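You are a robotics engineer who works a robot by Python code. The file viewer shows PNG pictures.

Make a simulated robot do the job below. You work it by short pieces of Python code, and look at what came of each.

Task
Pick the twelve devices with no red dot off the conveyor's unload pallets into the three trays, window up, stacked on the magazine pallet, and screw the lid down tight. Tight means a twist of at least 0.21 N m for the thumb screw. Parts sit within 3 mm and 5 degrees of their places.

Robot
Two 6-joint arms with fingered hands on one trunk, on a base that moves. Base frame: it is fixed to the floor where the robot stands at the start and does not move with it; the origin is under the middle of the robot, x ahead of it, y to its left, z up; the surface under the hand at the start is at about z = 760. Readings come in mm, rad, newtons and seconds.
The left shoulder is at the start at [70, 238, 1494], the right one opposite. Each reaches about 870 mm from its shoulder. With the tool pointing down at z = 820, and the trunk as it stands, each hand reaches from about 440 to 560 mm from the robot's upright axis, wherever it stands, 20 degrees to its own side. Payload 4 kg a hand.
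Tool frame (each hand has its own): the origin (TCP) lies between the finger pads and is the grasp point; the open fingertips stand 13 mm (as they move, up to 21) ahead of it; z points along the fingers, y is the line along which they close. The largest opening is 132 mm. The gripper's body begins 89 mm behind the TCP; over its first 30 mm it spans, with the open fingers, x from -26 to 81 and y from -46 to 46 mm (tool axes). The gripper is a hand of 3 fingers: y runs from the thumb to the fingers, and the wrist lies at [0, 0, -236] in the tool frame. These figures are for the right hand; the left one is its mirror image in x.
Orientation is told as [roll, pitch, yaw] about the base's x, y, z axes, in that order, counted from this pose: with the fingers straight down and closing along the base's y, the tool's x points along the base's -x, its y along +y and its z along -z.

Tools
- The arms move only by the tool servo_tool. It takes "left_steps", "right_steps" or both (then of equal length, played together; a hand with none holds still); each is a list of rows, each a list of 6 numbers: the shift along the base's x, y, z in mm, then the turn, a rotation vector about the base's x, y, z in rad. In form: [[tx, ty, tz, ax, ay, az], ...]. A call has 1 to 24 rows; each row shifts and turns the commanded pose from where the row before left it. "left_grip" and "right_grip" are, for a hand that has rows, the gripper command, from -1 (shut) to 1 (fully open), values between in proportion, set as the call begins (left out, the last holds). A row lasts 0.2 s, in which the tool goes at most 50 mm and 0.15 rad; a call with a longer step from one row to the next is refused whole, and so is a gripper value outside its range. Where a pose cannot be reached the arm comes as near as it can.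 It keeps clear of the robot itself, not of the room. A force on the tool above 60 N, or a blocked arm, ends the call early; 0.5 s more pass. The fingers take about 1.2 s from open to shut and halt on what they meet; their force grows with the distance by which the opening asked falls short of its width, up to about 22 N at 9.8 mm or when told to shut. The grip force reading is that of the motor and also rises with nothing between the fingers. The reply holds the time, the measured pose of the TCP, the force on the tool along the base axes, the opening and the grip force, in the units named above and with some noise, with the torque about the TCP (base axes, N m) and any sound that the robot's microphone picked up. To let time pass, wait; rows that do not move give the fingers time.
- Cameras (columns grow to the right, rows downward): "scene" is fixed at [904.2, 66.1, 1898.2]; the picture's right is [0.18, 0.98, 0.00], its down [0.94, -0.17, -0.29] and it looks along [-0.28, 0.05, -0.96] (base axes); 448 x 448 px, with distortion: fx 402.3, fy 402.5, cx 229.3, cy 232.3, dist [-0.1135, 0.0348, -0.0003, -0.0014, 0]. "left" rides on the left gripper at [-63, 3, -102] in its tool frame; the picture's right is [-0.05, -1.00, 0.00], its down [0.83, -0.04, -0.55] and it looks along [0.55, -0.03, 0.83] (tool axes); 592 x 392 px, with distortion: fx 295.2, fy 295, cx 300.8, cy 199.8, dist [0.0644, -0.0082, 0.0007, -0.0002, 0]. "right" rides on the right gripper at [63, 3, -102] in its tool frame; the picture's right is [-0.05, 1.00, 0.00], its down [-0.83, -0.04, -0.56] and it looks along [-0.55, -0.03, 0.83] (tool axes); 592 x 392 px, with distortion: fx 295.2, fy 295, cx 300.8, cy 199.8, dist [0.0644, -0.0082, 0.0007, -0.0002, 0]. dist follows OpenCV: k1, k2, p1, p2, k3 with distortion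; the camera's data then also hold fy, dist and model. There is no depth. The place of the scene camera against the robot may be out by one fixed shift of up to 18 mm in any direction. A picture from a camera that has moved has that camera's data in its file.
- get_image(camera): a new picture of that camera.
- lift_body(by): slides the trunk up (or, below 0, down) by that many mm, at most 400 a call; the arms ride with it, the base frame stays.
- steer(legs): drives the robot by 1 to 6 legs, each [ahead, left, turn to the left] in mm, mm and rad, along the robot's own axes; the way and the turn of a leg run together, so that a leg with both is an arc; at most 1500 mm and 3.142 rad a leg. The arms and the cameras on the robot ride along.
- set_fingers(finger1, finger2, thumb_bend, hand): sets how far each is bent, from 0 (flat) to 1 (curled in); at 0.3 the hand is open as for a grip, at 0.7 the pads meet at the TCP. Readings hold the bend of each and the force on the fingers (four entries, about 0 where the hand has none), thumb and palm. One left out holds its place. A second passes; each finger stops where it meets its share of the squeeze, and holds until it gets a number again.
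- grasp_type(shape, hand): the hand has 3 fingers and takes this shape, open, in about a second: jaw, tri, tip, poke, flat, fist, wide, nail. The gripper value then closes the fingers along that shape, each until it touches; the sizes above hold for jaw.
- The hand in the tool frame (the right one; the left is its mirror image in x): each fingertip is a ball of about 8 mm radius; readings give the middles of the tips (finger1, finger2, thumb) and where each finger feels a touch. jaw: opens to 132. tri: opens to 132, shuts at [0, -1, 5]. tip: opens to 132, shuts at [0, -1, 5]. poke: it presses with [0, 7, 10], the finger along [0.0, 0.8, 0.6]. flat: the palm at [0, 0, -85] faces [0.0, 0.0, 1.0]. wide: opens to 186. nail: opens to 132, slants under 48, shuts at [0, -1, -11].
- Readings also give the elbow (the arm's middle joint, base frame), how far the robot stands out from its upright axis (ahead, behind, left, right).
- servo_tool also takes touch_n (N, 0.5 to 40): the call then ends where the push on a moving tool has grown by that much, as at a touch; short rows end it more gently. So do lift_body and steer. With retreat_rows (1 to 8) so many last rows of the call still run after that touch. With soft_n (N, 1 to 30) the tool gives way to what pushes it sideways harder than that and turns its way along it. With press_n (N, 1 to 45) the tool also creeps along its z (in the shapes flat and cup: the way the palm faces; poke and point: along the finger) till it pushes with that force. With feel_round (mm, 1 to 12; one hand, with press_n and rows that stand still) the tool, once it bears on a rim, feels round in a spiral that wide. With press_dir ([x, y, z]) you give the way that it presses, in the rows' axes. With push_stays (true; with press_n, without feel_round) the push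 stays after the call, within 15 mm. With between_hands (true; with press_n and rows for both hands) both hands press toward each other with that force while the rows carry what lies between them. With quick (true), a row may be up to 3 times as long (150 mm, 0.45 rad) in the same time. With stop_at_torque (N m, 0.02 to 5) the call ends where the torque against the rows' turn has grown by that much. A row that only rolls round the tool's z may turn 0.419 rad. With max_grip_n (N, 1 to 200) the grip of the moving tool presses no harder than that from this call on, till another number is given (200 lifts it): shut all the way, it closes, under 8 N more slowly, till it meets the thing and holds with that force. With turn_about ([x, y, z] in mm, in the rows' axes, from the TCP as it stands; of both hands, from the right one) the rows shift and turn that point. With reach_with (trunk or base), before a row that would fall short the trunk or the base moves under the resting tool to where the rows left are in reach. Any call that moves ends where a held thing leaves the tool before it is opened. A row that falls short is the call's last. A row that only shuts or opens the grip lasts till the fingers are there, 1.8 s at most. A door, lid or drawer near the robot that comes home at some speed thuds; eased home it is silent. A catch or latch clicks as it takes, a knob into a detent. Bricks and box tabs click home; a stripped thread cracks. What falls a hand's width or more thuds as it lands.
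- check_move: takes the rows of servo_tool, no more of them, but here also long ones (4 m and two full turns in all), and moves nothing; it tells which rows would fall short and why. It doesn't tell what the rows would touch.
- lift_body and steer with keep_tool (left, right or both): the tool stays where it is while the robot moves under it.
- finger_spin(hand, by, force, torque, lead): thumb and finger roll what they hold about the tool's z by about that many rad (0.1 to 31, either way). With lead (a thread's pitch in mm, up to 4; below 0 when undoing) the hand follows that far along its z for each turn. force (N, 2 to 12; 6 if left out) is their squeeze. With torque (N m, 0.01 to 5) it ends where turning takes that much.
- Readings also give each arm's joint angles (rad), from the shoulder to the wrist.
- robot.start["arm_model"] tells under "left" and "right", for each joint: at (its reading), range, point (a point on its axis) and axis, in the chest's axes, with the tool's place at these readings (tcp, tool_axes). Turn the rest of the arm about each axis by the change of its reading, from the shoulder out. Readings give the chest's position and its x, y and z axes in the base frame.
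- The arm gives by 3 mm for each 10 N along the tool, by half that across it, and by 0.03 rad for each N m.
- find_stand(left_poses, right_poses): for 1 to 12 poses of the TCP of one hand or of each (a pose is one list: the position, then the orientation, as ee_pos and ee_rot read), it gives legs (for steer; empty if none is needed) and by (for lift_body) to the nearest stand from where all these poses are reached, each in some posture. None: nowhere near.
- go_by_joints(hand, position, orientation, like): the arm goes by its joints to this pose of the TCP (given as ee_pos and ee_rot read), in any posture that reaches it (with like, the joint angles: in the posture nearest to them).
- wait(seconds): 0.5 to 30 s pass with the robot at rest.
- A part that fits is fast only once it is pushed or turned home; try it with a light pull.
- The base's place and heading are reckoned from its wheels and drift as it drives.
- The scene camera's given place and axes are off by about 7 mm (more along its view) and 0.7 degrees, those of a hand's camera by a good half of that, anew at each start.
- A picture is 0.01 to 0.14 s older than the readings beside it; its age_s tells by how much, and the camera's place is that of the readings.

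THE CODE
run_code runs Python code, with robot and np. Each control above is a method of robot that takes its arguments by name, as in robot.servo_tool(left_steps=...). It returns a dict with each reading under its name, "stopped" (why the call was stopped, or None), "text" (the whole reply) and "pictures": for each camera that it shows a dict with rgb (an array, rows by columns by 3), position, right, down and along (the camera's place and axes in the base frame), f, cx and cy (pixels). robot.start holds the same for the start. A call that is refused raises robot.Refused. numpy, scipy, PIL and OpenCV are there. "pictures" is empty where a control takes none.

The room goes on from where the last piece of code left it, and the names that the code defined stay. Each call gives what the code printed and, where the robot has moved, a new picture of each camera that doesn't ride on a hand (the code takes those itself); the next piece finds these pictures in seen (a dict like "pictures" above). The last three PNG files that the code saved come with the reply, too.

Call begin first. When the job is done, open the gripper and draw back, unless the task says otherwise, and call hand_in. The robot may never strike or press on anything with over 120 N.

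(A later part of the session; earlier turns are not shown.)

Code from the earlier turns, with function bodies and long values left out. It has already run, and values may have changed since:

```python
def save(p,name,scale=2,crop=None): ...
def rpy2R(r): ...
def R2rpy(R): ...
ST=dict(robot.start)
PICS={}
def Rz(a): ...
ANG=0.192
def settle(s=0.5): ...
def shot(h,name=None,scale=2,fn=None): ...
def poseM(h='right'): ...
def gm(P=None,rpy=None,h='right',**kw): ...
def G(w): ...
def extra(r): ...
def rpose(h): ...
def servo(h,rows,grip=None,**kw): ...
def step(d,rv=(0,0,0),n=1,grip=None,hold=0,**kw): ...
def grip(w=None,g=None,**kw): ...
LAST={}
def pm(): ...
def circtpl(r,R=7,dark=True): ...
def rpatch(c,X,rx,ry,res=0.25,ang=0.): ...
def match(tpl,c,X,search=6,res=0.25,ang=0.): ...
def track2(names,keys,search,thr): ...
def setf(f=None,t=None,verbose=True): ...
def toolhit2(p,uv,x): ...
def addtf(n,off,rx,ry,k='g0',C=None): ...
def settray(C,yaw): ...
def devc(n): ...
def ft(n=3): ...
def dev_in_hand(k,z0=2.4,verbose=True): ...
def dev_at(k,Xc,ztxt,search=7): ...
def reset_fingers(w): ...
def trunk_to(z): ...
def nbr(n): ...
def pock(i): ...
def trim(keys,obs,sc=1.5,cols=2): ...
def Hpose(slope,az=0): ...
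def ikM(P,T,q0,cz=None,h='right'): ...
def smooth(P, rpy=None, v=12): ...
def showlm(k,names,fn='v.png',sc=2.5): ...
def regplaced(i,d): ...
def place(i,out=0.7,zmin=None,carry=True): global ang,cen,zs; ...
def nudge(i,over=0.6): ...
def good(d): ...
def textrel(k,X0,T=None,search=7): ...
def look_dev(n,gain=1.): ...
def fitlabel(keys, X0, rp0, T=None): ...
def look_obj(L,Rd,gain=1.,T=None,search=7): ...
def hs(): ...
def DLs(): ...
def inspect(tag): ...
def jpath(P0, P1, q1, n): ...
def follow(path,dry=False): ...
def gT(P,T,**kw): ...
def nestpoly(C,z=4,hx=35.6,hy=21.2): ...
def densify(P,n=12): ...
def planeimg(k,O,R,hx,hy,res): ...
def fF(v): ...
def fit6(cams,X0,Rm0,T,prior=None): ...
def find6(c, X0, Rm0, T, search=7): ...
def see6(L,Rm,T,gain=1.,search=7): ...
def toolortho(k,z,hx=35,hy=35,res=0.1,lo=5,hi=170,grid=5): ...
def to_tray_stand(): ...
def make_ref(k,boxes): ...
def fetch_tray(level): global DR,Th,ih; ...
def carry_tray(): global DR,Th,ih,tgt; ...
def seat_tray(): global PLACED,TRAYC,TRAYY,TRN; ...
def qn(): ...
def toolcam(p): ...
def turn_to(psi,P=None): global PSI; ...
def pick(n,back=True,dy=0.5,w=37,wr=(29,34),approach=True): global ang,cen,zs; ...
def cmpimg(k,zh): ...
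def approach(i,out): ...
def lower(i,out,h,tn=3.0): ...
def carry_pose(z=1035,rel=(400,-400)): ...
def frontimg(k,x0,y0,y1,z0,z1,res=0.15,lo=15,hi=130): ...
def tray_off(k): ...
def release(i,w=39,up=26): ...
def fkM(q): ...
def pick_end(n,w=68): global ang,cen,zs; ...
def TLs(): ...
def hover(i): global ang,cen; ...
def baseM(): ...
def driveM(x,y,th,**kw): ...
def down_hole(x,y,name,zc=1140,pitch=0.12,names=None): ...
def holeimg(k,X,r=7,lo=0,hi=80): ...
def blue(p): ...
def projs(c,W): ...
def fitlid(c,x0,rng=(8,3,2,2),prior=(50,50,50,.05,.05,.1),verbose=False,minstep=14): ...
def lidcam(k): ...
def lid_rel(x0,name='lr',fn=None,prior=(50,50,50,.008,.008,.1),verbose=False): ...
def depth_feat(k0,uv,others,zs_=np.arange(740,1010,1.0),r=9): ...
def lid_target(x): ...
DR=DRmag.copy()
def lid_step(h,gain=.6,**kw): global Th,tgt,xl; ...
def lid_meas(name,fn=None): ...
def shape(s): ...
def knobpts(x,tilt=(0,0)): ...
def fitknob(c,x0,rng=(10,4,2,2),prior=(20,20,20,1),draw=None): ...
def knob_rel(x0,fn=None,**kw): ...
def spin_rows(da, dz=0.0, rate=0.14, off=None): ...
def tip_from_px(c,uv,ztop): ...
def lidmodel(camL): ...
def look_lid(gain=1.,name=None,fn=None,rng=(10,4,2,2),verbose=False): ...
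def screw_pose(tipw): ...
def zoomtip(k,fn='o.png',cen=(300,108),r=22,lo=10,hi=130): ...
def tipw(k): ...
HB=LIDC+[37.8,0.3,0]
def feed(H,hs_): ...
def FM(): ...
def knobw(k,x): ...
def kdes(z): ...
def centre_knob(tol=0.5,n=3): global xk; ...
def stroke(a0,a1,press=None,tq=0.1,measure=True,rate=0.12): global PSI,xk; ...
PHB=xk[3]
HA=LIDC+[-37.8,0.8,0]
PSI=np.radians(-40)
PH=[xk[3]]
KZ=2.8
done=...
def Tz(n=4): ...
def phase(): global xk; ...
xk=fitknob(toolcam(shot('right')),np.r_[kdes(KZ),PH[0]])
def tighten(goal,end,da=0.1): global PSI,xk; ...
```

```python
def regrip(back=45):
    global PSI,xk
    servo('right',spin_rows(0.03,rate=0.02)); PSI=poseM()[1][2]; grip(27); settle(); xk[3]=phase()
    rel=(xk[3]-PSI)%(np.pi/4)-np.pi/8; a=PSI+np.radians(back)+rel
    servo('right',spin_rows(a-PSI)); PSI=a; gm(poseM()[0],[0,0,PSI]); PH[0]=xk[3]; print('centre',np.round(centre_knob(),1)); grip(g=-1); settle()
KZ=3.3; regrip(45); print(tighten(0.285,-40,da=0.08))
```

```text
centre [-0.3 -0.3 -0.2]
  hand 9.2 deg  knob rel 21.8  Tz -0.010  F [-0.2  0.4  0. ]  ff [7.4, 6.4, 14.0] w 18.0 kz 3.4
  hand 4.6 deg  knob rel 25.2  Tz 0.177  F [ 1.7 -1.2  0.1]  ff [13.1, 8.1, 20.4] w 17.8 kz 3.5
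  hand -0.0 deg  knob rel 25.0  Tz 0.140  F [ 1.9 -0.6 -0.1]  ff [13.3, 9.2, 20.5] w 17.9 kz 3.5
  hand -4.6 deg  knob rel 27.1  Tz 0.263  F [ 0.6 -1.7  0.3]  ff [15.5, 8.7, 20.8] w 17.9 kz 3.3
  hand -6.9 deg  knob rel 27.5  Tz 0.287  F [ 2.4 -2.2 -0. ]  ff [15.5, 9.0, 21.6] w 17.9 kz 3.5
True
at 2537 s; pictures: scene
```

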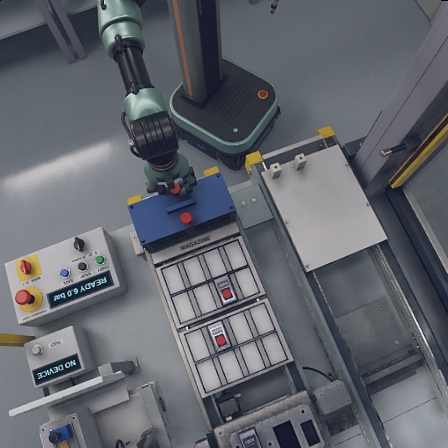

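```python
print(tighten(0.33,-15,da=0.07)); print(Tz(8))
servo('right',spin_rows(0.07,rate=0.02)); PSI=poseM()[1][2]; print(Tz()); grip(22); grip(30); settle(); k=look_lid(.5,rng=(6,3,2,2),fn='v.png'); xk=fitknob(toolcam(PICS[k]),np.r_[kdes(KZ),xk[3]+0.0]); print(np.round(knobw(k,xk)-HA,2),np.degrees(xk[3]%(np.pi/4)))
print(ikM([595,-94,1040],rpy2R([0,0,0]),qn()),ikM([595,-94,1062],rpy2R([0,0,0]),qn()))
```

```text
hand -6.9 deg  knob rel 27.9  Tz 0.278  F [ 2.5 -1.7  0.3]  ff [15.5, 9.0, 21.7] w 17.9 kz 3.5
  hand -8.9 deg  knob rel 27.8  Tz 0.283  F [ 2.4 -2.   0.2]  ff [15.5, 9.2, 21.5] w 17.8 kz 3.5
  hand -10.9 deg  knob rel 28.1  Tz 0.295  F [ 2.4 -1.9  0. ]  ff [15.7, 9.1, 21.7] w 17.9 kz 3.5
  hand -12.9 deg  knob rel 28.1  Tz 0.298  F [ 2.7 -1.9  0.2]  ff [15.9, 9.4, 21.6] w 17.9 kz 3.4
  hand -14.9 deg  knob rel 28.3  Tz 0.288  F [ 3.1 -0.7  0.2]  ff [16.2, 10.2, 20.9] w 17.8 kz 3.3
False
0.2925
0.06
v388 TCP [ 517.02  -93.5  1039.76] [ 0.0037  0.001  -0.1816] off [-3.53  3.55  0.89] 176/193 0.09
[-1.09  0.51 28.92] 14.816285329948439
(array([ 1.  ,  0.83,  0.  ,  0.03,  0.44, -1.31, -2.  ]), np.float64(96.3), array([[ 248.,    3., 1345.],
       [ 550.,  -60., 1276.]])) (array([ 1.05,  0.85,  0.  ,  0.03,  0.4 , -1.34, -1.99]), np.float64(85.9), array([[ 252.,    2., 1354.],
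       [ 557.,  -64., 1297.]]))
at 2560 s; pictures: scene, v.png
```

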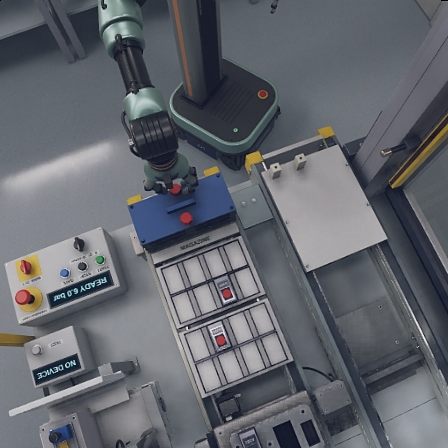

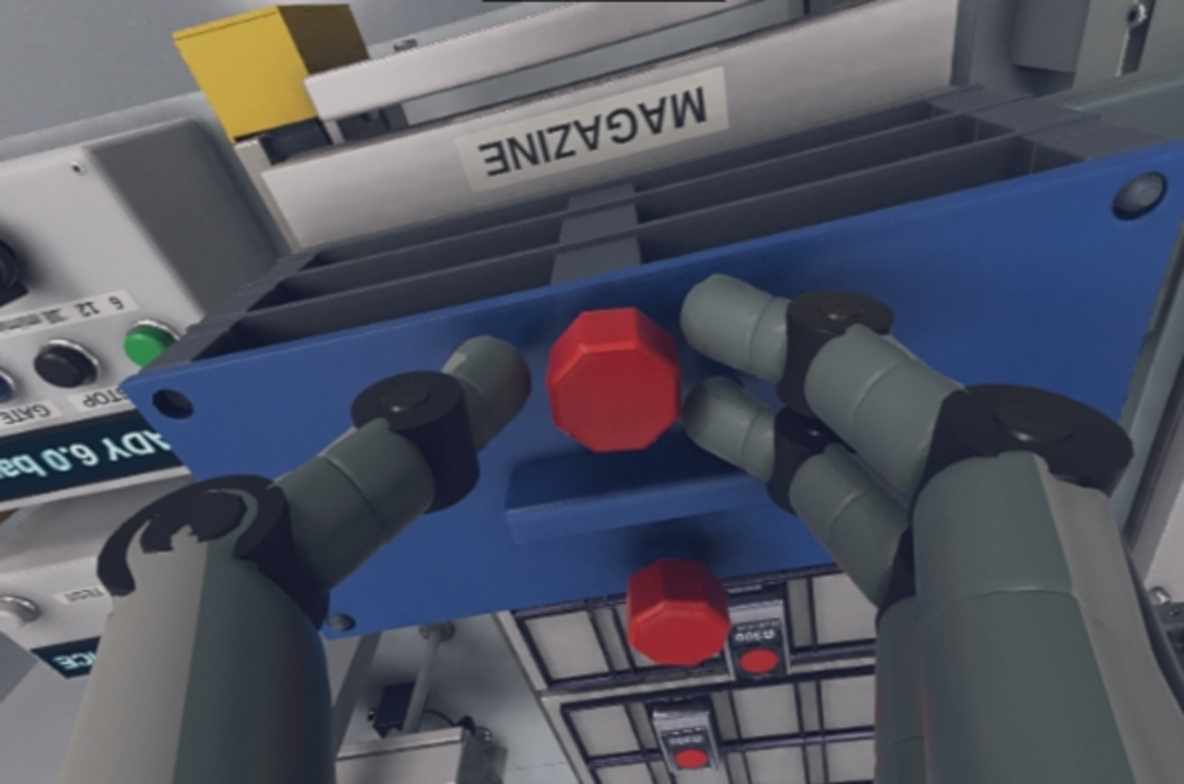

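```python
step([0,0,40],n=4); b=baseM(); driveM(b[0]+85,b[1],b[2]); pm(); PSI=np.radians(-20); grip(36); gm([594,-94,1072],[0,0,PSI]); k=look_lid(1,rng=(14,6,3,2,2))
gm([594,-94,1058],[0,0,PSI]); k=look_lid(.7); HK=HB
best=[]
for ph in np.radians([0,15,30]):
    x=fitknob(toolcam(PICS[k]),np.r_[HB+[0,1,28]-PICS[k]['tcp'][0],ph]); best.append((LAST['med'],x)); print(np.round(x,2),LAST['n'],LAST['med'])
xk=min(best,key=lambda t:t[0])[1]; print(np.round(knobw(k,xk)-HB,2),np.degrees(xk[3]%(np.pi/4)),np.degrees(PHB%(np.pi/4)))
a=(xk[3]-np.pi/8)%(np.pi/4); a=a if a>np.radians(-5) else a+np.pi/4
print('start yaw',np.degrees(a)); save(PICS[k],'v.png'); print(qn())
```

```text
base C [-104.57   290.594    0.571] front 196 stopped None
read [ 606.9  -96.4 1078. ] [-0.001  0.003 -0.184] F [-0.3, 0.0, -0.4] T [-0.02, 0.02, -0.01] w 31.0 g 0.1 ff [0.0, 0.0, 0.1, 0.0, 0.1, 0.1] stop None
v389 TCP [ 591.41  -92.36 1073.73] [-0.0018 -0.0069 -0.345 ] off [-2.59  1.64  1.73] 131/155 0.23
v390 TCP [ 594.51  -93.8  1057.42] [ 0.0078 -0.0005 -0.3495] off [ 0.51  0.2  -0.58] 114/127 0.12
[-1.000e-02  1.800e+00 -1.475e+01  1.000e-01] 82/90/94 0.11
[ -0.     1.8  -14.76   0.1 ] 82/90/94 0.1
[ 1.000e-02  1.780e+00 -1.479e+01  8.800e-01] 82/91/97 0.11
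[-0.85  0.3  28.17] 5.651951877407921 5.829407256099092
start yaw 28.15195187740792
[ 0.145  1.103  0.     0.934  1.107 -1.415 -1.183]
at 2567 s; pictures: scene, v.png
```

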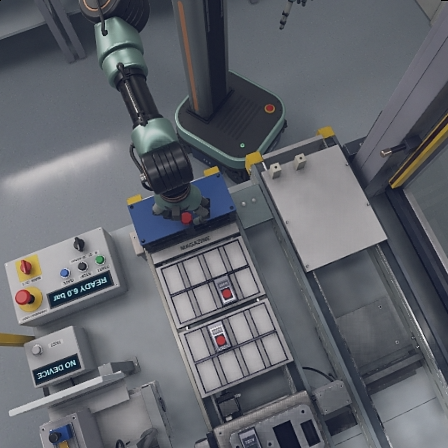

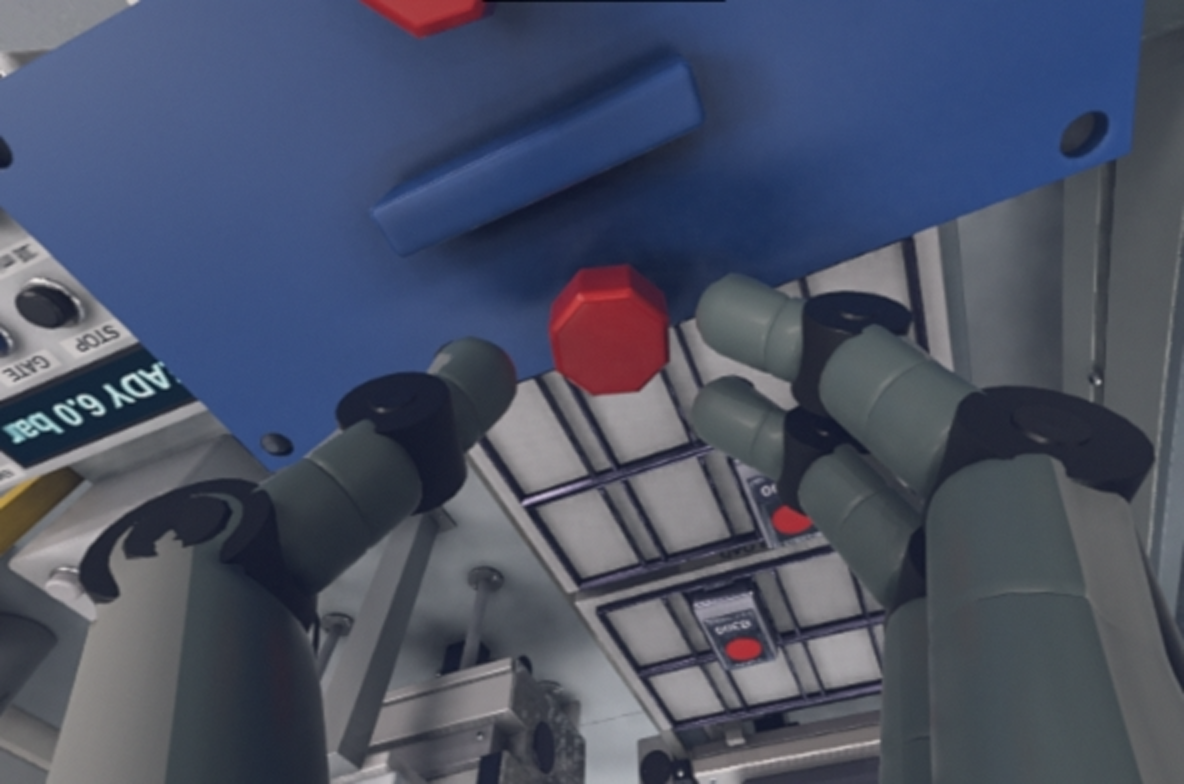

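```python
kw=knobw(k,xk); PSI=a; gm(kw-kdes(-12),[0,0,PSI]); grip(30); xk=knob_rel(np.r_[kdes(-12),xk[3]])
step((xk[:3]-kdes(-4))*[.8,.8,1],n=3,touch_n=3); xk=knob_rel(np.r_[kdes(-4),xk[3]])
step((xk[:3]-kdes(KZ))*[.7,.7,1],n=3,touch_n=3); PH[0]=xk[3]; print(centre_knob()); grip(27); grip(g=-1); settle()
print(tighten(0.28,-50,da=0.12))
```

```text
resync [-3.2  0.3  3.5]
  knob in hand frame [ -2.04   2.51 -13.1    0.1 ] 85/97/97 0.16
  knob in hand frame [-1.43  2.19 -3.6   0.1 ] 91/105/105 0.22
[ 0.05712989  0.46714067 -0.24114652]
  hand 28.2 deg  knob rel 22.6  Tz 0.007  F [-0.5 -1.1  0.4]  ff [9.2, 9.1, 19.3] w 18.9 kz 3.3
  hand 21.2 deg  knob rel 24.2  Tz 0.113  F [-0.2 -1.1 -2.4]  ff [10.8, 8.7, 19.1] w 18.9 kz 3.0
  hand 14.3 deg  knob rel 23.8  Tz 0.055  F [ 0.4 -1.3 -2. ]  ff [10.8, 9.7, 19.9] w 19.1 kz 3.0
  hand 7.4 deg  knob rel 24.5  Tz 0.093  F [ 0.8 -0.6 -1.9]  ff [11.3, 9.9, 19.8] w 18.9 kz 3.1
  hand 0.6 deg  knob rel 24.8  Tz 0.112  F [ 0.8 -1.6 -1.2]  ff [11.6, 10.7, 20.5] w 18.8 kz 3.0
  hand -6.3 deg  knob rel 25.8  Tz 0.152  F [ 2.  -1.9 -1.8]  ff [11.4, 11.4, 20.9] w 18.8 kz 2.9
  hand -13.2 deg  knob rel 24.8  Tz 0.083  F [ 2.2 -3.1 -1.8]  ff [10.6, 11.6, 21.1] w 18.9 kz 2.8
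  hand -20.1 deg  knob rel 25.9  Tz 0.143  F [ 4.4 -2.6  0.3]  ff [11.3, 12.4, 20.9] w 18.9 kz 3.1
  hand -26.9 deg  knob rel 26.0  Tz 0.173  F [ 3.3 -2.6 -1.6]  ff [12.3, 11.6, 20.4] w 18.9 kz 3.1
  hand -33.8 deg  knob rel 27.1  Tz 0.193  F [ 2.7 -2.3 -2.9]  ff [12.9, 12.1, 20.2] w 18.9 kz 3.0
  hand -40.7 deg  knob rel 27.9  Tz 0.207  F [ 4.5 -2.8  0.4]  ff [12.1, 12.3, 19.4] w 18.9 kz 3.1
  hand -47.6 deg  knob rel 26.5  Tz 0.090  F [ 3.3 -2.   0. ]  ff [12.0, 12.6, 18.6] w 18.9 kz 3.1
  hand -50.0 deg  knob rel 28.3  Tz 0.188  F [ 4.2 -2.9 -0.1]  ff [12.8, 12.6, 19.0] w 18.9 kz 3.2
False
at 2617 s; pictures: scene
```

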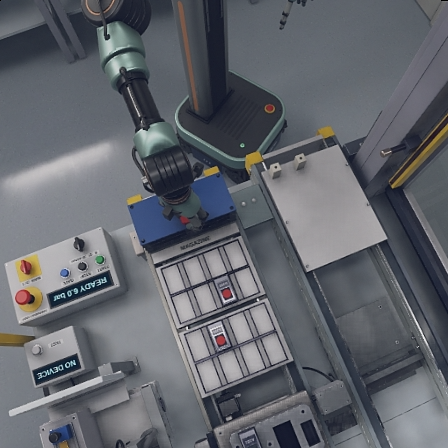

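```python
regrip(45); print(tighten(0.29,-45,da=0.08)); print(Tz(8))
```

```text
centre [-0.2  0.1 -0.7]
  hand 1.4 deg  knob rel 22.2  Tz 0.000  F [ 0.   0.1 -0.2]  ff [7.4, 6.3, 13.8] w 19.2 kz 2.9
  hand -3.2 deg  knob rel 26.3  Tz 0.175  F [3.1 0.  0.8]  ff [12.4, 8.2, 20.0] w 17.9 kz 2.7
  hand -7.8 deg  knob rel 27.1  Tz 0.258  F [ 3.7 -0.6  0.2]  ff [14.0, 8.7, 20.5] w 17.9 kz 2.6
  hand -10.1 deg  knob rel 27.6  Tz 0.230  F [ 3.6 -0.3  0.3]  ff [14.3, 8.8, 20.6] w 18.2 kz 2.7
  hand -12.4 deg  knob rel 27.7  Tz 0.250  F [ 3.8 -0.9  0.3]  ff [14.4, 9.0, 20.6] w 18.2 kz 2.7
  hand -14.7 deg  knob rel 27.8  Tz 0.263  F [3.6 0.4 0.3]  ff [15.0, 9.6, 20.2] w 18.2 kz 2.8
  hand -16.9 deg  knob rel 27.2  Tz 0.235  F [3.6 0.6 0.3]  ff [15.0, 10.0, 20.4] w 18.1 kz 2.7
  hand -19.2 deg  knob rel 27.9  Tz 0.258  F [3.5 0.2 0.5]  ff [15.4, 10.4, 20.4] w 18.2 kz 2.7
  hand -21.5 deg  knob rel 28.3  Tz 0.255  F [ 3.4 -0.1  0.3]  ff [15.0, 10.4, 20.4] w 18.2 kz 2.7
  hand -23.8 deg  knob rel 29.0  Tz 0.265  F [ 3.2 -1.1  0.4]  ff [15.3, 10.3, 21.3] w 18.2 kz 2.8
  hand -26.1 deg  knob rel 28.8  Tz 0.283  F [ 3.  -1.3  0.6]  ff [15.6, 10.5, 21.3] w 18.2 kz 2.8
  hand -28.4 deg  knob rel 28.8  Tz 0.320  F [ 3.6 -1.2  2.1]  ff [16.0, 10.8, 21.7] w 18.1 kz 3.0
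True
0.27125
at 2664 s; pictures: scene
```

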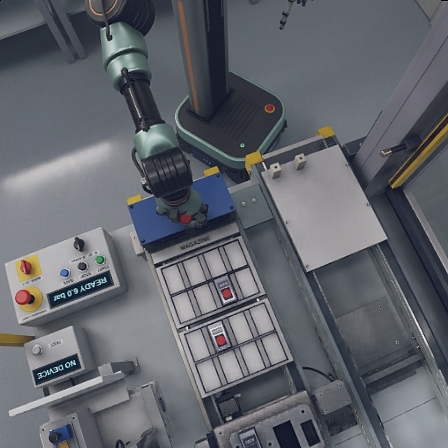

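```python
print(tighten(0.34,-34,da=0.05)); print(Tz(8))
servo('right',spin_rows(0.08,rate=0.02)); PSI=poseM()[1][2]; print(Tz()); grip(22); grip(30); settle(); k=look_lid(.6,rng=(8,3,2,2)); xk=fitknob(toolcam(PICS[k]),np.r_[kdes(KZ),xk[3]]); print('B',np.round(knobw(k,xk)-HB,2),np.degrees(xk[3]%(np.pi/4))); PHB=xk[3]
step([0,0,30],n=4); b=baseM(); driveM(b[0]-75,b[1],b[2]); PSI=np.radians(14.8+22.5-45); gm([519.5,-94,1066],[0,0,PSI]); k=look_lid(1,rng=(14,6,3,2,2)); HK=HA
gm(HA+[-0.5,0,28.5]-kdes(-13),[0,0,PSI]); xk=knob_rel(np.r_[kdes(-13),np.radians(14.8)],fn='v.png'); print(np.degrees(xk[3]),qn())
```

```text
hand -28.4 deg  knob rel 28.5  Tz 0.295  F [ 3.1 -1.2  2.3]  ff [16.0, 10.8, 21.8] w 18.1 kz 3.0
  hand -29.8 deg  knob rel 28.3  Tz 0.235  F [ 5.  -0.5  0. ]  ff [15.1, 11.6, 20.3] w 17.8 kz 2.9
  hand -32.7 deg  knob rel 27.0  Tz 0.107  F [ 3.5 -0.2  0.3]  ff [14.0, 11.8, 19.4] w 17.8 kz 2.9
  hand -34.0 deg  knob rel 27.3  Tz 0.138  F [ 3.7  0.2 -0. ]  ff [14.8, 11.9, 20.1] w 18.2 kz 2.9
False
0.135
-0.06999999999999999
v393 TCP [ 592.25  -94.19 1039.18] [ 0.0058  0.0065 -0.5173] off [ 0.04  0.09 -2.02] 80/84 0.17
B [-0.69  0.35 27.96] 40.25364482703401
  resync [-3.7  2.4 -2.1]
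base C [-183.775  289.284    0.566] front 116 stopped None
  resync [ 4.9  2.6 -2.5]
v394 TCP [ 527.89  -93.58 1062.87] [-0.0015 -0.004  -0.1315] off [3.12 0.   0.08] 186/201 0.11
  knob in hand frame [ -1.38   4.41 -12.15   0.27] 86/99/100 0.17
15.47121833412739 [ 0.148  1.098  0.     0.934  1.094 -1.421 -1.401]
at 2689 s; pictures: scene, v.png
```

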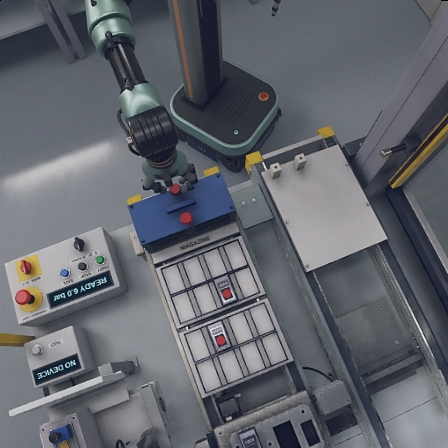

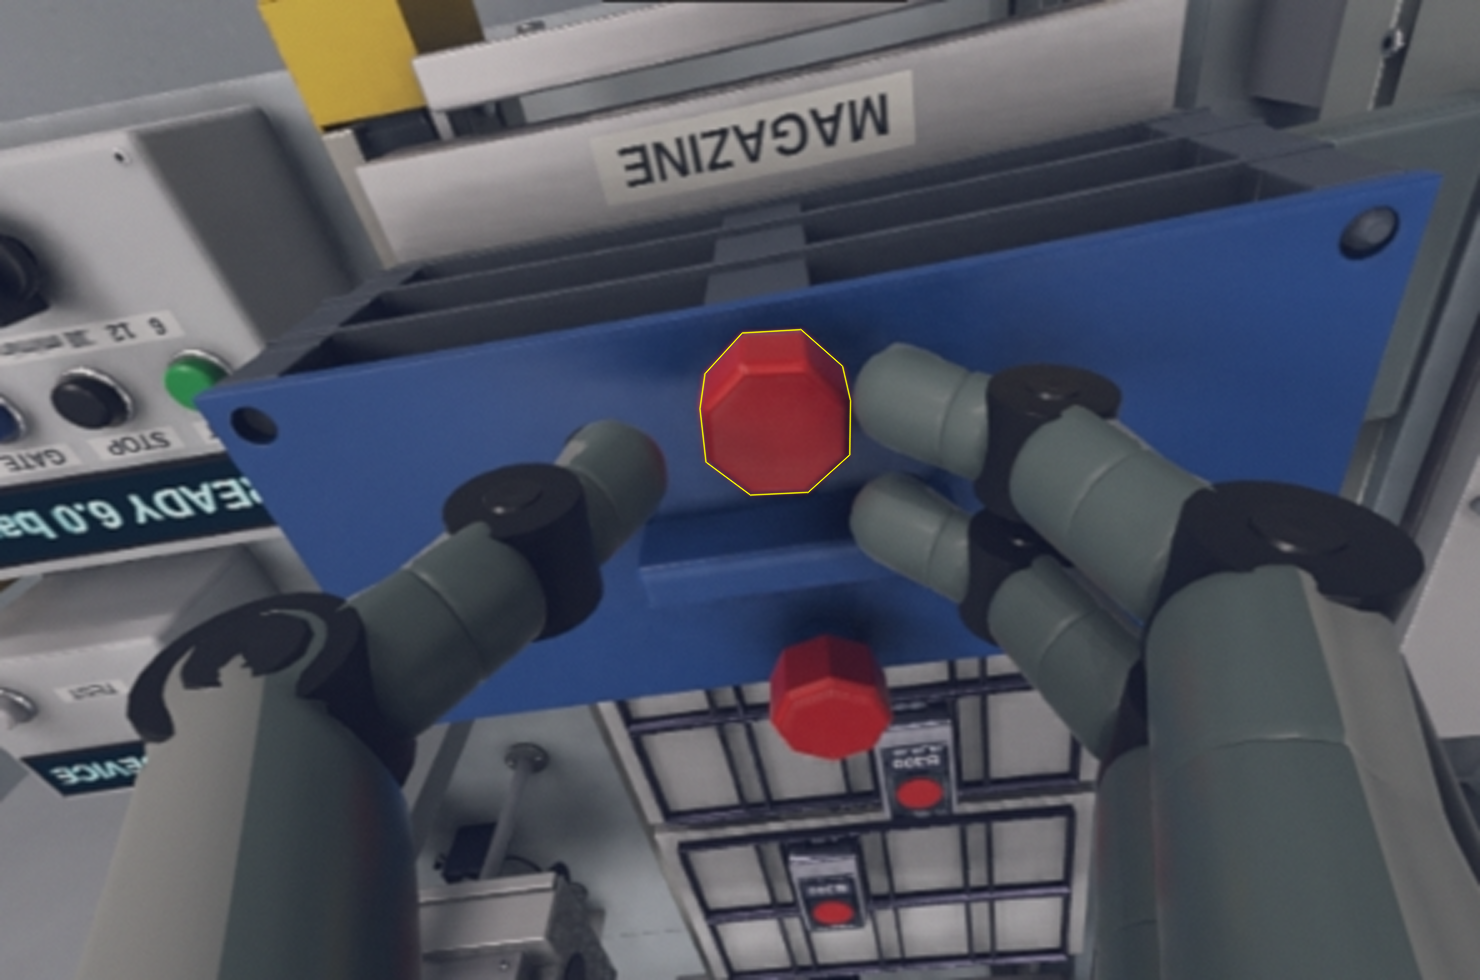

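```python
print(xk,PSI,HK,KZ,PH)
shot('right',fn='r.png')
```

```text
[ -1.38342536   4.41448137 -12.15431553   0.2700237 ] -0.13439035240356342 [ 519.8  -91.7 1014.5] 3.3 [np.float64(-1.161022120673962)]
at 2689 s; pictures: r.png
```

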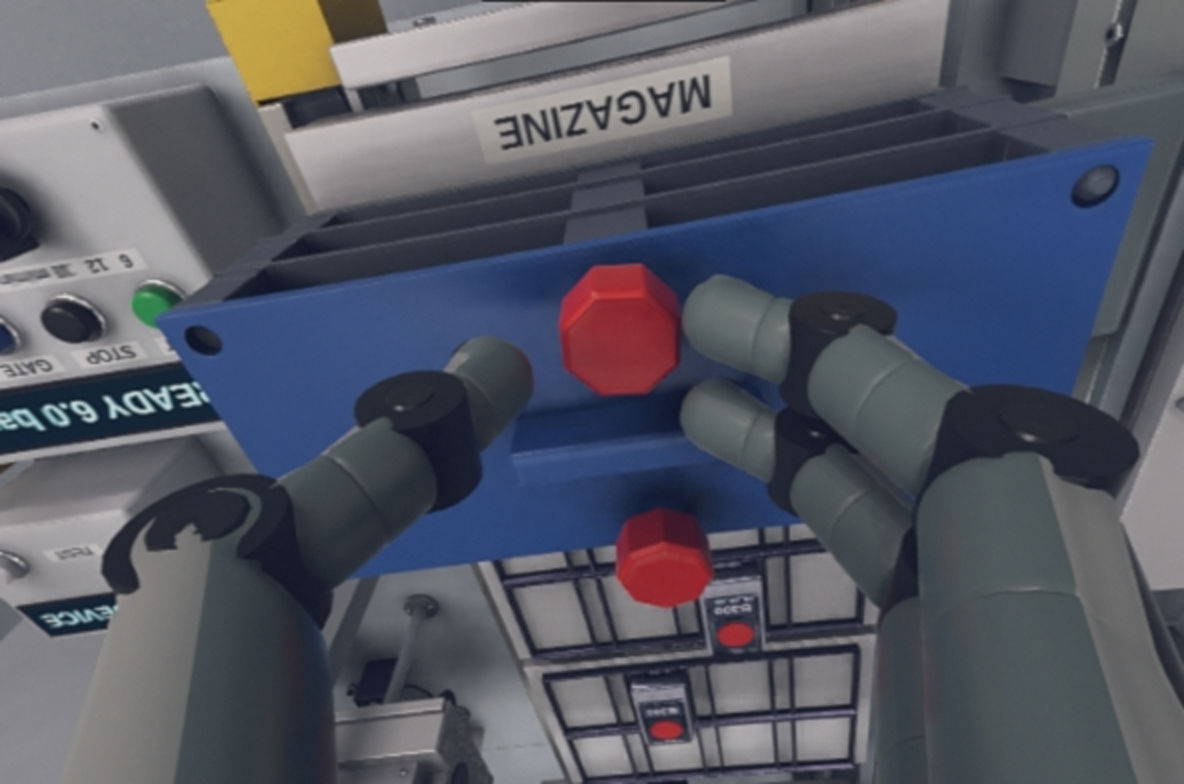

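```python
print('Tz free',Tz(4), FM())
step((xk[:3]-kdes(-4))*[.8,.8,1],n=3,touch_n=3); xk=knob_rel(np.r_[kdes(-4),xk[3]])
step((xk[:3]-kdes(KZ))*[.7,.7,1],n=3,touch_n=3); PH[0]=xk[3]; print(np.round(centre_knob(),2)); grip(27); print('Tz before grip',Tz(4),FM()); grip(g=-1); settle()
print('Tz gripped',Tz(4),FM(),hs(),ST['right_width'])
shot('right',fn='r.png')
```

```text
Tz free 0.015 [ 0.02 -0.04 -0.11]
  knob in hand frame [ 1.51  2.79 -4.31  0.27] 92/97/103 0.18
[ 0.81  0.59 -0.18]
Tz before grip -0.0125 [0.01 0.04 0.26]
Tz gripped -0.0125 [ 0.44 -1.31 -0.48] (17.7, [9.2, 9.5, 19.7], [[11.2, 14.8, 5.5], [-11.7, 15.8, 5.0], [-0.4, -16.7, 4.1]]) 17.7
at 2704 s; pictures: scene, r.png
```

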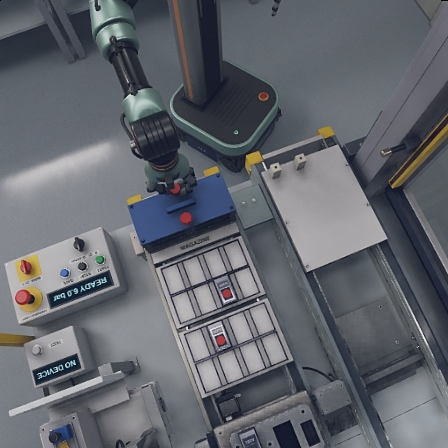

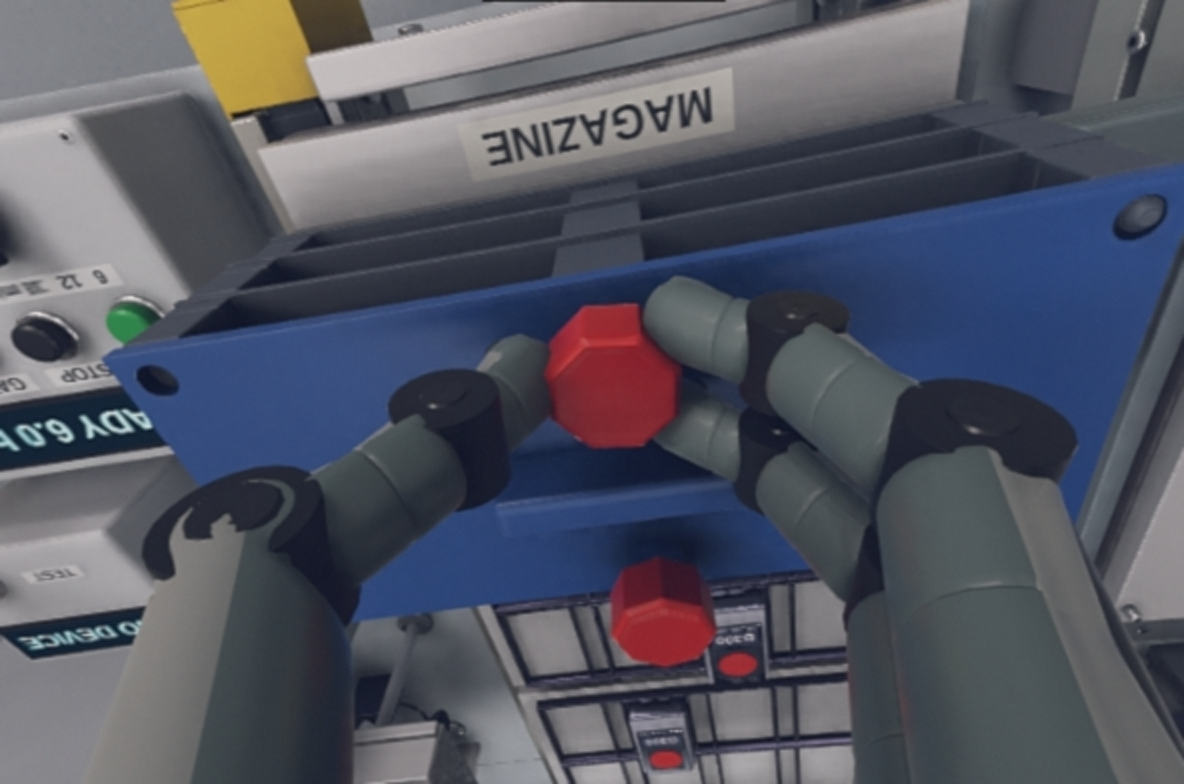

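```python
def probe(goal,nmax=8,da=0.025):
    global PSI,xk
    for i in range(nmax+1):
        t=Tz(6); ph=phase(); print('  hand %.1f  knob %.1f (rel %.1f)  Tz %.3f  F %s ff %s w %.1f'%(np.degrees(PSI),np.degrees(ph%(np.pi/4)),np.degrees((ph-PSI)%(np.pi/4)),t,np.round(FM(),1),hs()[1],ST['right_width']))
        if t>=goal or i==nmax: return t
        r=servo('right',spin_rows(-da,rate=0.0125),stop_at_torque=max(0.1,0.38-t)); p0=PSI; PSI=poseM()[1][2]; xk[3]+=PSI-p0
        if r['stopped']: print('   stop',r['stopped'],r['right_torque'])
probe(0.26,8)
```

```text
  hand -7.7  knob 15.4 (rel 23.1)  Tz 0.002  F [ 0.8 -1.3 -0.6] ff [9.1, 9.5, 19.7] w 17.7
  hand -9.1  knob 15.2 (rel 24.4)  Tz 0.095  F [ 2.6 -1.9 -0.4] ff [9.9, 9.5, 20.0] w 17.6
  hand -10.6  knob 14.0 (rel 24.5)  Tz 0.140  F [ 2.7 -1.7 -0.3] ff [10.5, 9.3, 20.5] w 17.6
  hand -12.0  knob 14.0 (rel 26.0)  Tz 0.180  F [ 2.6 -2.2  0.5] ff [11.2, 9.2, 20.4] w 17.6
  hand -13.4  knob 13.2 (rel 26.6)  Tz 0.223  F [ 2.6 -3.  -0.2] ff [12.1, 8.9, 21.3] w 17.6
  hand -14.9  knob 12.2 (rel 27.0)  Tz 0.247  F [ 0.5 -2.8 -0.3] ff [13.6, 8.6, 21.5] w 17.6
  hand -16.3  knob 11.2 (rel 27.5)  Tz 0.258  F [ 2.3 -3.5 -2. ] ff [13.2, 9.0, 21.4] w 17.5
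  hand -17.7  knob 10.1 (rel 27.8)  Tz 0.255  F [ 0.7 -2.9  0.1] ff [14.1, 8.7, 21.6] w 17.5
  hand -19.2  knob 8.9 (rel 28.1)  Tz 0.260  F [ 0.3 -0.6  0.3] ff [14.8, 9.3, 20.5] w 17.5
at 2737 s; pictures: scene
```

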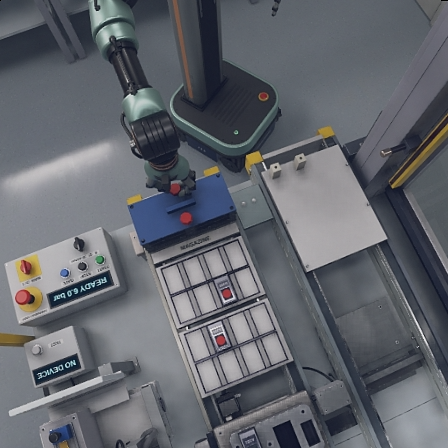

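```python
probe(0.28,6,da=0.03)
```

```text
hand -19.2  knob 8.5 (rel 27.7)  Tz 0.245  F [ 0.8 -0.6 -0.4] ff [14.6, 9.3, 20.4] w 17.5
  hand -20.9  knob 7.6 (rel 28.5)  Tz 0.280  F [-1.  -0.6 -2.6] ff [15.3, 9.0, 20.0] w 16.9
at 2744 s; pictures: scene
```

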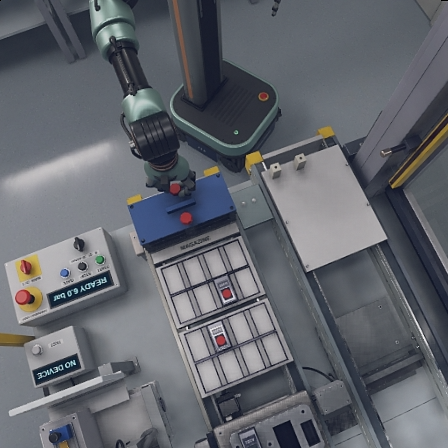

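```python
print('Tz',Tz(8))
servo('right',spin_rows(0.07,rate=0.02)); PSI=poseM()[1][2]; print('after unwind',Tz(4),np.degrees(phase()%(np.pi/4)))
grip(22); grip(30); settle(); print('open',Tz(4),np.degrees(phase()%(np.pi/4)),xk)
shot('right',fn='r.png')
```

```text
Tz 0.24875
after unwind 0.0075 8.065177530505263
open 0.0025 8.081576677724433 [0.50297862 2.82896352 2.95320443 0.14105012]
at 2756 s; pictures: scene, r.png
```

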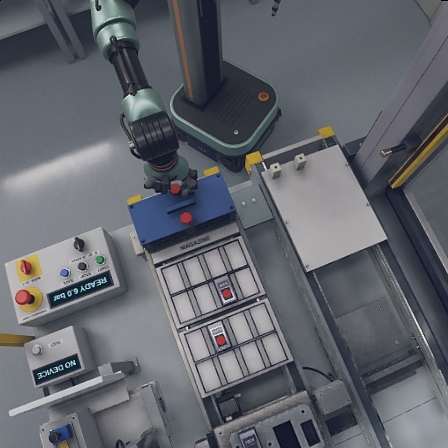

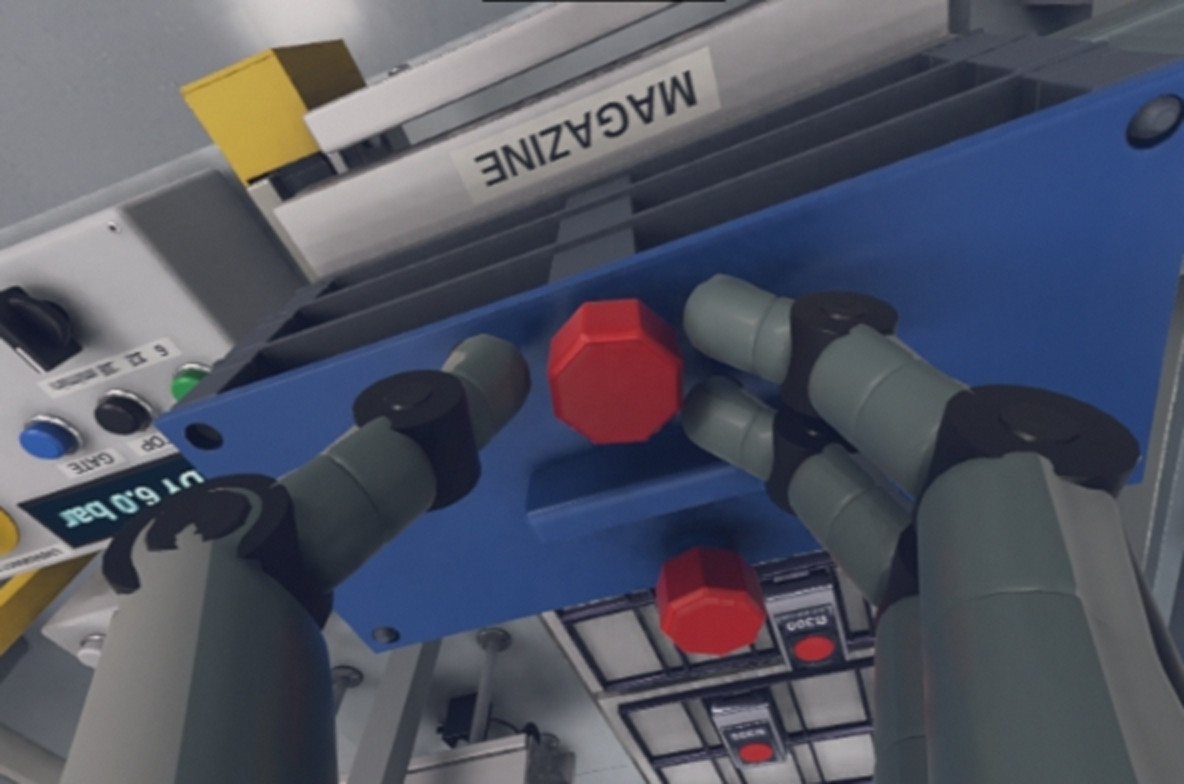

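```python
ph=phase(); rel=(ph-PSI)%(np.pi/4)-np.pi/8; a=PSI+np.radians(45)+rel; print(np.degrees([PSI,a]))
servo('right',spin_rows(a-PSI)); PSI=a; gm(poseM()[0],[0,0,PSI]); PH[0]=ph; print('centre',np.round(centre_knob(),1)); grip(27); grip(g=-1); settle()
probe(0.30,12,da=0.035)
```

```text
[-16.86732472  30.5529863 ]
centre [-0.1  0.2 -0.5]
  hand 30.6  knob 7.8 (rel 22.2)  Tz -0.010  F [-2.   0.4 -0. ] ff [11.2, 9.2, 19.5] w 17.1
  hand 28.5  knob 7.3 (rel 23.7)  Tz 0.097  F [-3.2 -0.9  0. ] ff [13.4, 8.4, 19.8] w 17.1
  hand 26.5  knob 6.4 (rel 24.9)  Tz 0.175  F [-1.9 -0.1  0.1] ff [15.0, 9.2, 20.2] w 17.1
  hand 24.5  knob 5.6 (rel 26.0)  Tz 0.245  F [-2.3  1.  -0. ] ff [16.8, 9.1, 20.2] w 17.1
  hand 22.5  knob 4.2 (rel 26.7)  Tz 0.285  F [-2.4  0.6  0.4] ff [18.3, 9.0, 20.6] w 17.1
  hand 20.5  knob 3.0 (rel 27.5)  Tz 0.280  F [ 1.2 -0.9  0.2] ff [16.9, 9.3, 22.7] w 17.0
  hand 18.5  knob 0.9 (rel 27.4)  Tz 0.292  F [-2.3 -0.  -0.2] ff [18.4, 9.4, 21.1] w 17.0
  hand 16.5  knob 43.5 (rel 27.0)  Tz 0.272  F [-0.6 -2.8 -0.1] ff [16.3, 9.4, 22.2] w 16.8
  hand 14.5  knob 40.8 (rel 26.3)  Tz 0.157  F [ 0.6 -1.5  0.3] ff [14.7, 10.6, 21.4] w 16.8
  hand 12.5  knob 39.7 (rel 27.2)  Tz 0.190  F [-1.8 -0.  -0.1] ff [16.6, 10.5, 20.8] w 16.8
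  hand 10.5  knob 39.1 (rel 28.6)  Tz 0.300  F [-3.2  0.7 -0.2] ff [18.8, 10.2, 20.6] w 16.8
at 2804 s; pictures: scene
```

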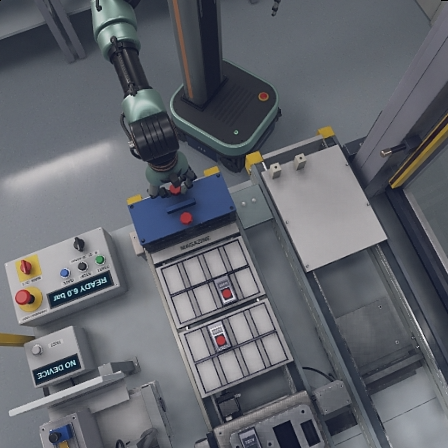

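```python
print('Tz',Tz(4))
servo('right',spin_rows(0.08,rate=0.02)); PSI=poseM()[1][2]; print('after unwind',Tz(4),np.degrees(phase()%(np.pi/4)))
grip(22); grip(30); settle(); print('open',Tz(4),np.degrees(phase()%(np.pi/4)),xk)
step([0,0,40],n=5); print(poseM())
b=baseM(); print(b); driveM(b[0]+80,b[1],b[2]); print(baseM(),poseM())
```

```text
Tz 0.265
after unwind -0.012499999999999999 39.72837474397271
open -0.02 39.76811342242934 [-1.82813091  2.38493282  4.75783168 -0.09131365]
(array([ 519.31820285,  -92.80880349, 1079.86174187]), array([0.        , 0.        , 0.26325021]))
[-187.86486182  283.22853117    0.59750812]
base C [-101.025  287.867    0.567] front 199 stopped None
[-105.52190014  284.3846721     0.59850812] (array([ 604.74510759,  -91.94196002, 1077.4321579 ]), array([0.006     , 0.003     , 0.25550812]))
at 2818 s; pictures: scene
```

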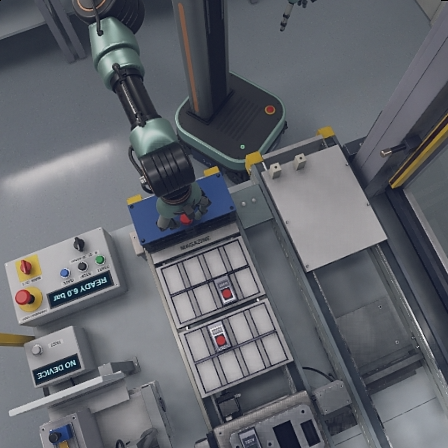

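```python
look_lid(1,rng=(14,6,3,2,2)); look_lid(1)
HK=HB; PSI=np.radians(17.8)
gm(HB+[-0.5,0,28.3]-kdes(-25),[0,0,PSI]); xk=knob_rel(np.r_[kdes(-25),np.radians(40.3)])
print(kdes(-25)); shot('right',fn='r.png')
```

```text
v397 TCP [ 602.24  -92.8  1079.27] [ 0.0037 -0.0014  0.2599] off [-2.51 -0.85  1.84] 112/124 0.08
v398 TCP [ 601.45  -92.43 1080.06] [ 0.0013 -0.0029  0.2598] off [-0.78  0.37  0.79] 114/124 0.09
  resync [-4.1 -1.7  2.9]
  knob in hand frame [ -2.03   4.12 -24.92   0.69] 73/92/92 0.15
[ -1.02933579   2.71532094 -25.        ]
at 2820 s; pictures: scene, r.png
```

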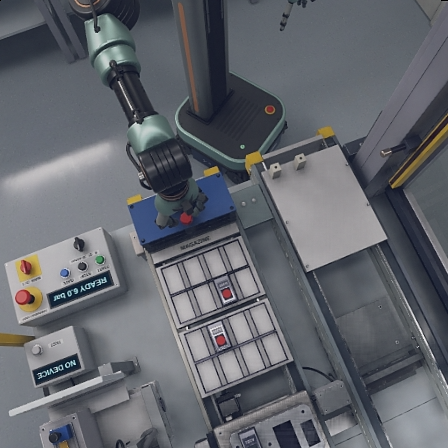

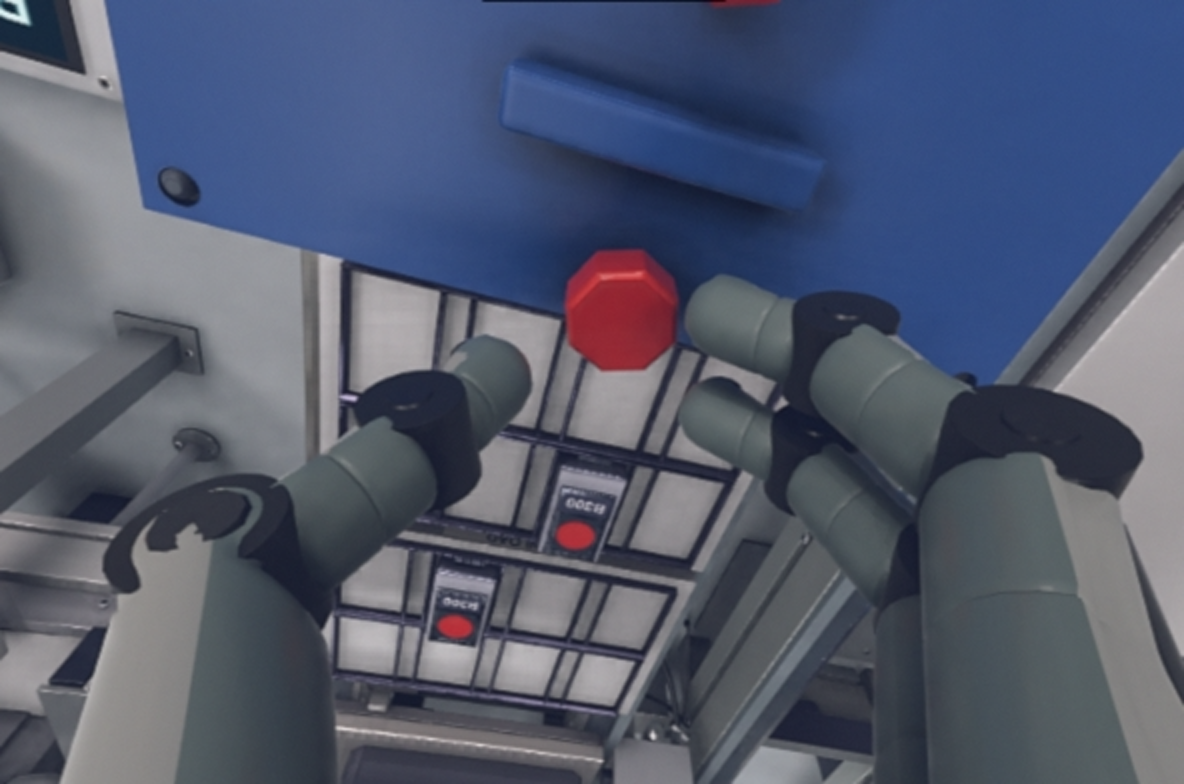

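```python
step((xk[:3]-kdes(-13))*[.8,.8,1],n=3,touch_n=3); xk=knob_rel(np.r_[kdes(-13),xk[3]])
step((xk[:3]-kdes(-4))*[.8,.8,1],n=3,touch_n=3); xk=knob_rel(np.r_[kdes(-4),xk[3]])
step((xk[:3]-kdes(KZ))*[.7,.7,1],n=3,touch_n=3); PH[0]=xk[3]; print(np.round(centre_knob(),2)); grip(27); print('Tz before grip',Tz(4),FM()); grip(g=-1); settle()
probe(0.29,7,da=0.035)
shot('right',fn='r.png')
```

```text
knob in hand frame [ -0.96   4.8  -12.37   0.7 ] 81/94/97 0.18
  knob in hand frame [-1.83  1.56 -3.51  0.68] 84/101/104 0.17
[ 0.18 -0.21  0.3 ]
Tz before grip 0.0125 [0.   0.32 0.02]
  hand 17.8  knob 39.9 (rel 22.1)  Tz -0.002  F [-2.3 -1.7  0. ] ff [10.1, 8.6, 19.4] w 18.6
  hand 16.0  knob 39.6 (rel 23.6)  Tz 0.093  F [-1.9 -2.2  0.2] ff [11.5, 8.4, 19.4] w 18.5
  hand 14.0  knob 38.1 (rel 24.1)  Tz 0.138  F [-2.  -1.8  0.3] ff [12.6, 8.2, 19.7] w 18.6
  hand 12.0  knob 37.2 (rel 25.2)  Tz 0.203  F [-0.  -3.  -0.1] ff [13.2, 7.9, 20.4] w 18.6
  hand 10.0  knob 37.1 (rel 27.1)  Tz 0.292  F [-2.4 -3.   0.3] ff [16.2, 7.9, 20.2] w 18.6
at 2849 s; pictures: scene, r.png
```

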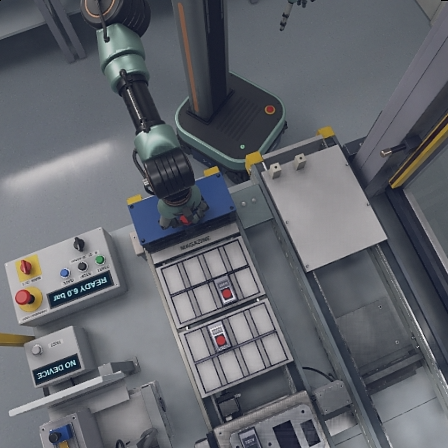

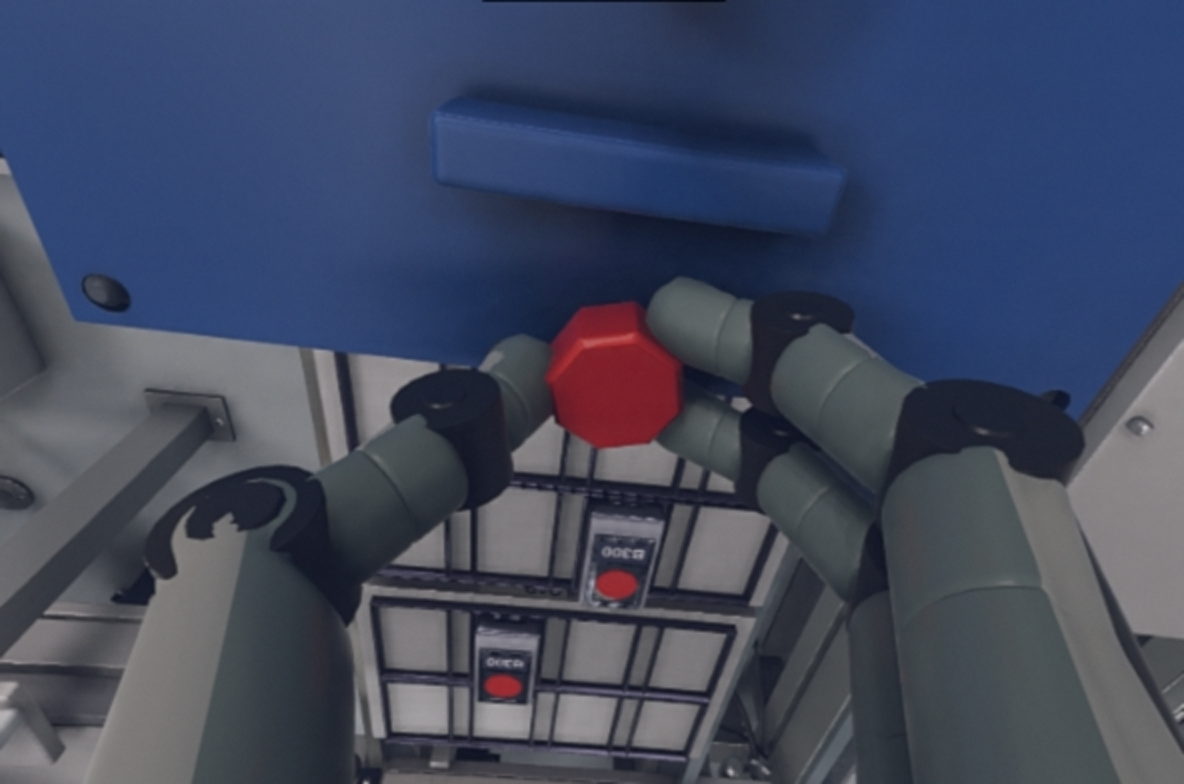

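```python
probe(0.31,3,da=0.025)
print('Tz',Tz(4))
servo('right',spin_rows(0.08,rate=0.02)); PSI=poseM()[1][2]; print('after unwind',Tz(4),np.degrees(phase()%(np.pi/4)))
grip(22); grip(30); settle(); print('open',Tz(4),np.degrees(phase()%(np.pi/4)),xk)
```

```text
hand 10.0  knob 36.8 (rel 26.8)  Tz 0.295  F [-2.  -2.5  0.1] ff [16.1, 7.9, 20.2] w 18.6
  hand 8.5  knob 35.7 (rel 27.2)  Tz 0.335  F [-0.2 -2.8 -0. ] ff [16.1, 8.0, 21.1] w 18.6
Tz 0.3325
after unwind 0.037500000000000006 37.20809396827344
open -0.01 37.196667490786766 [-0.59787215  2.25923889  2.73844093  0.64920432]
at 2865 s; pictures: scene
```

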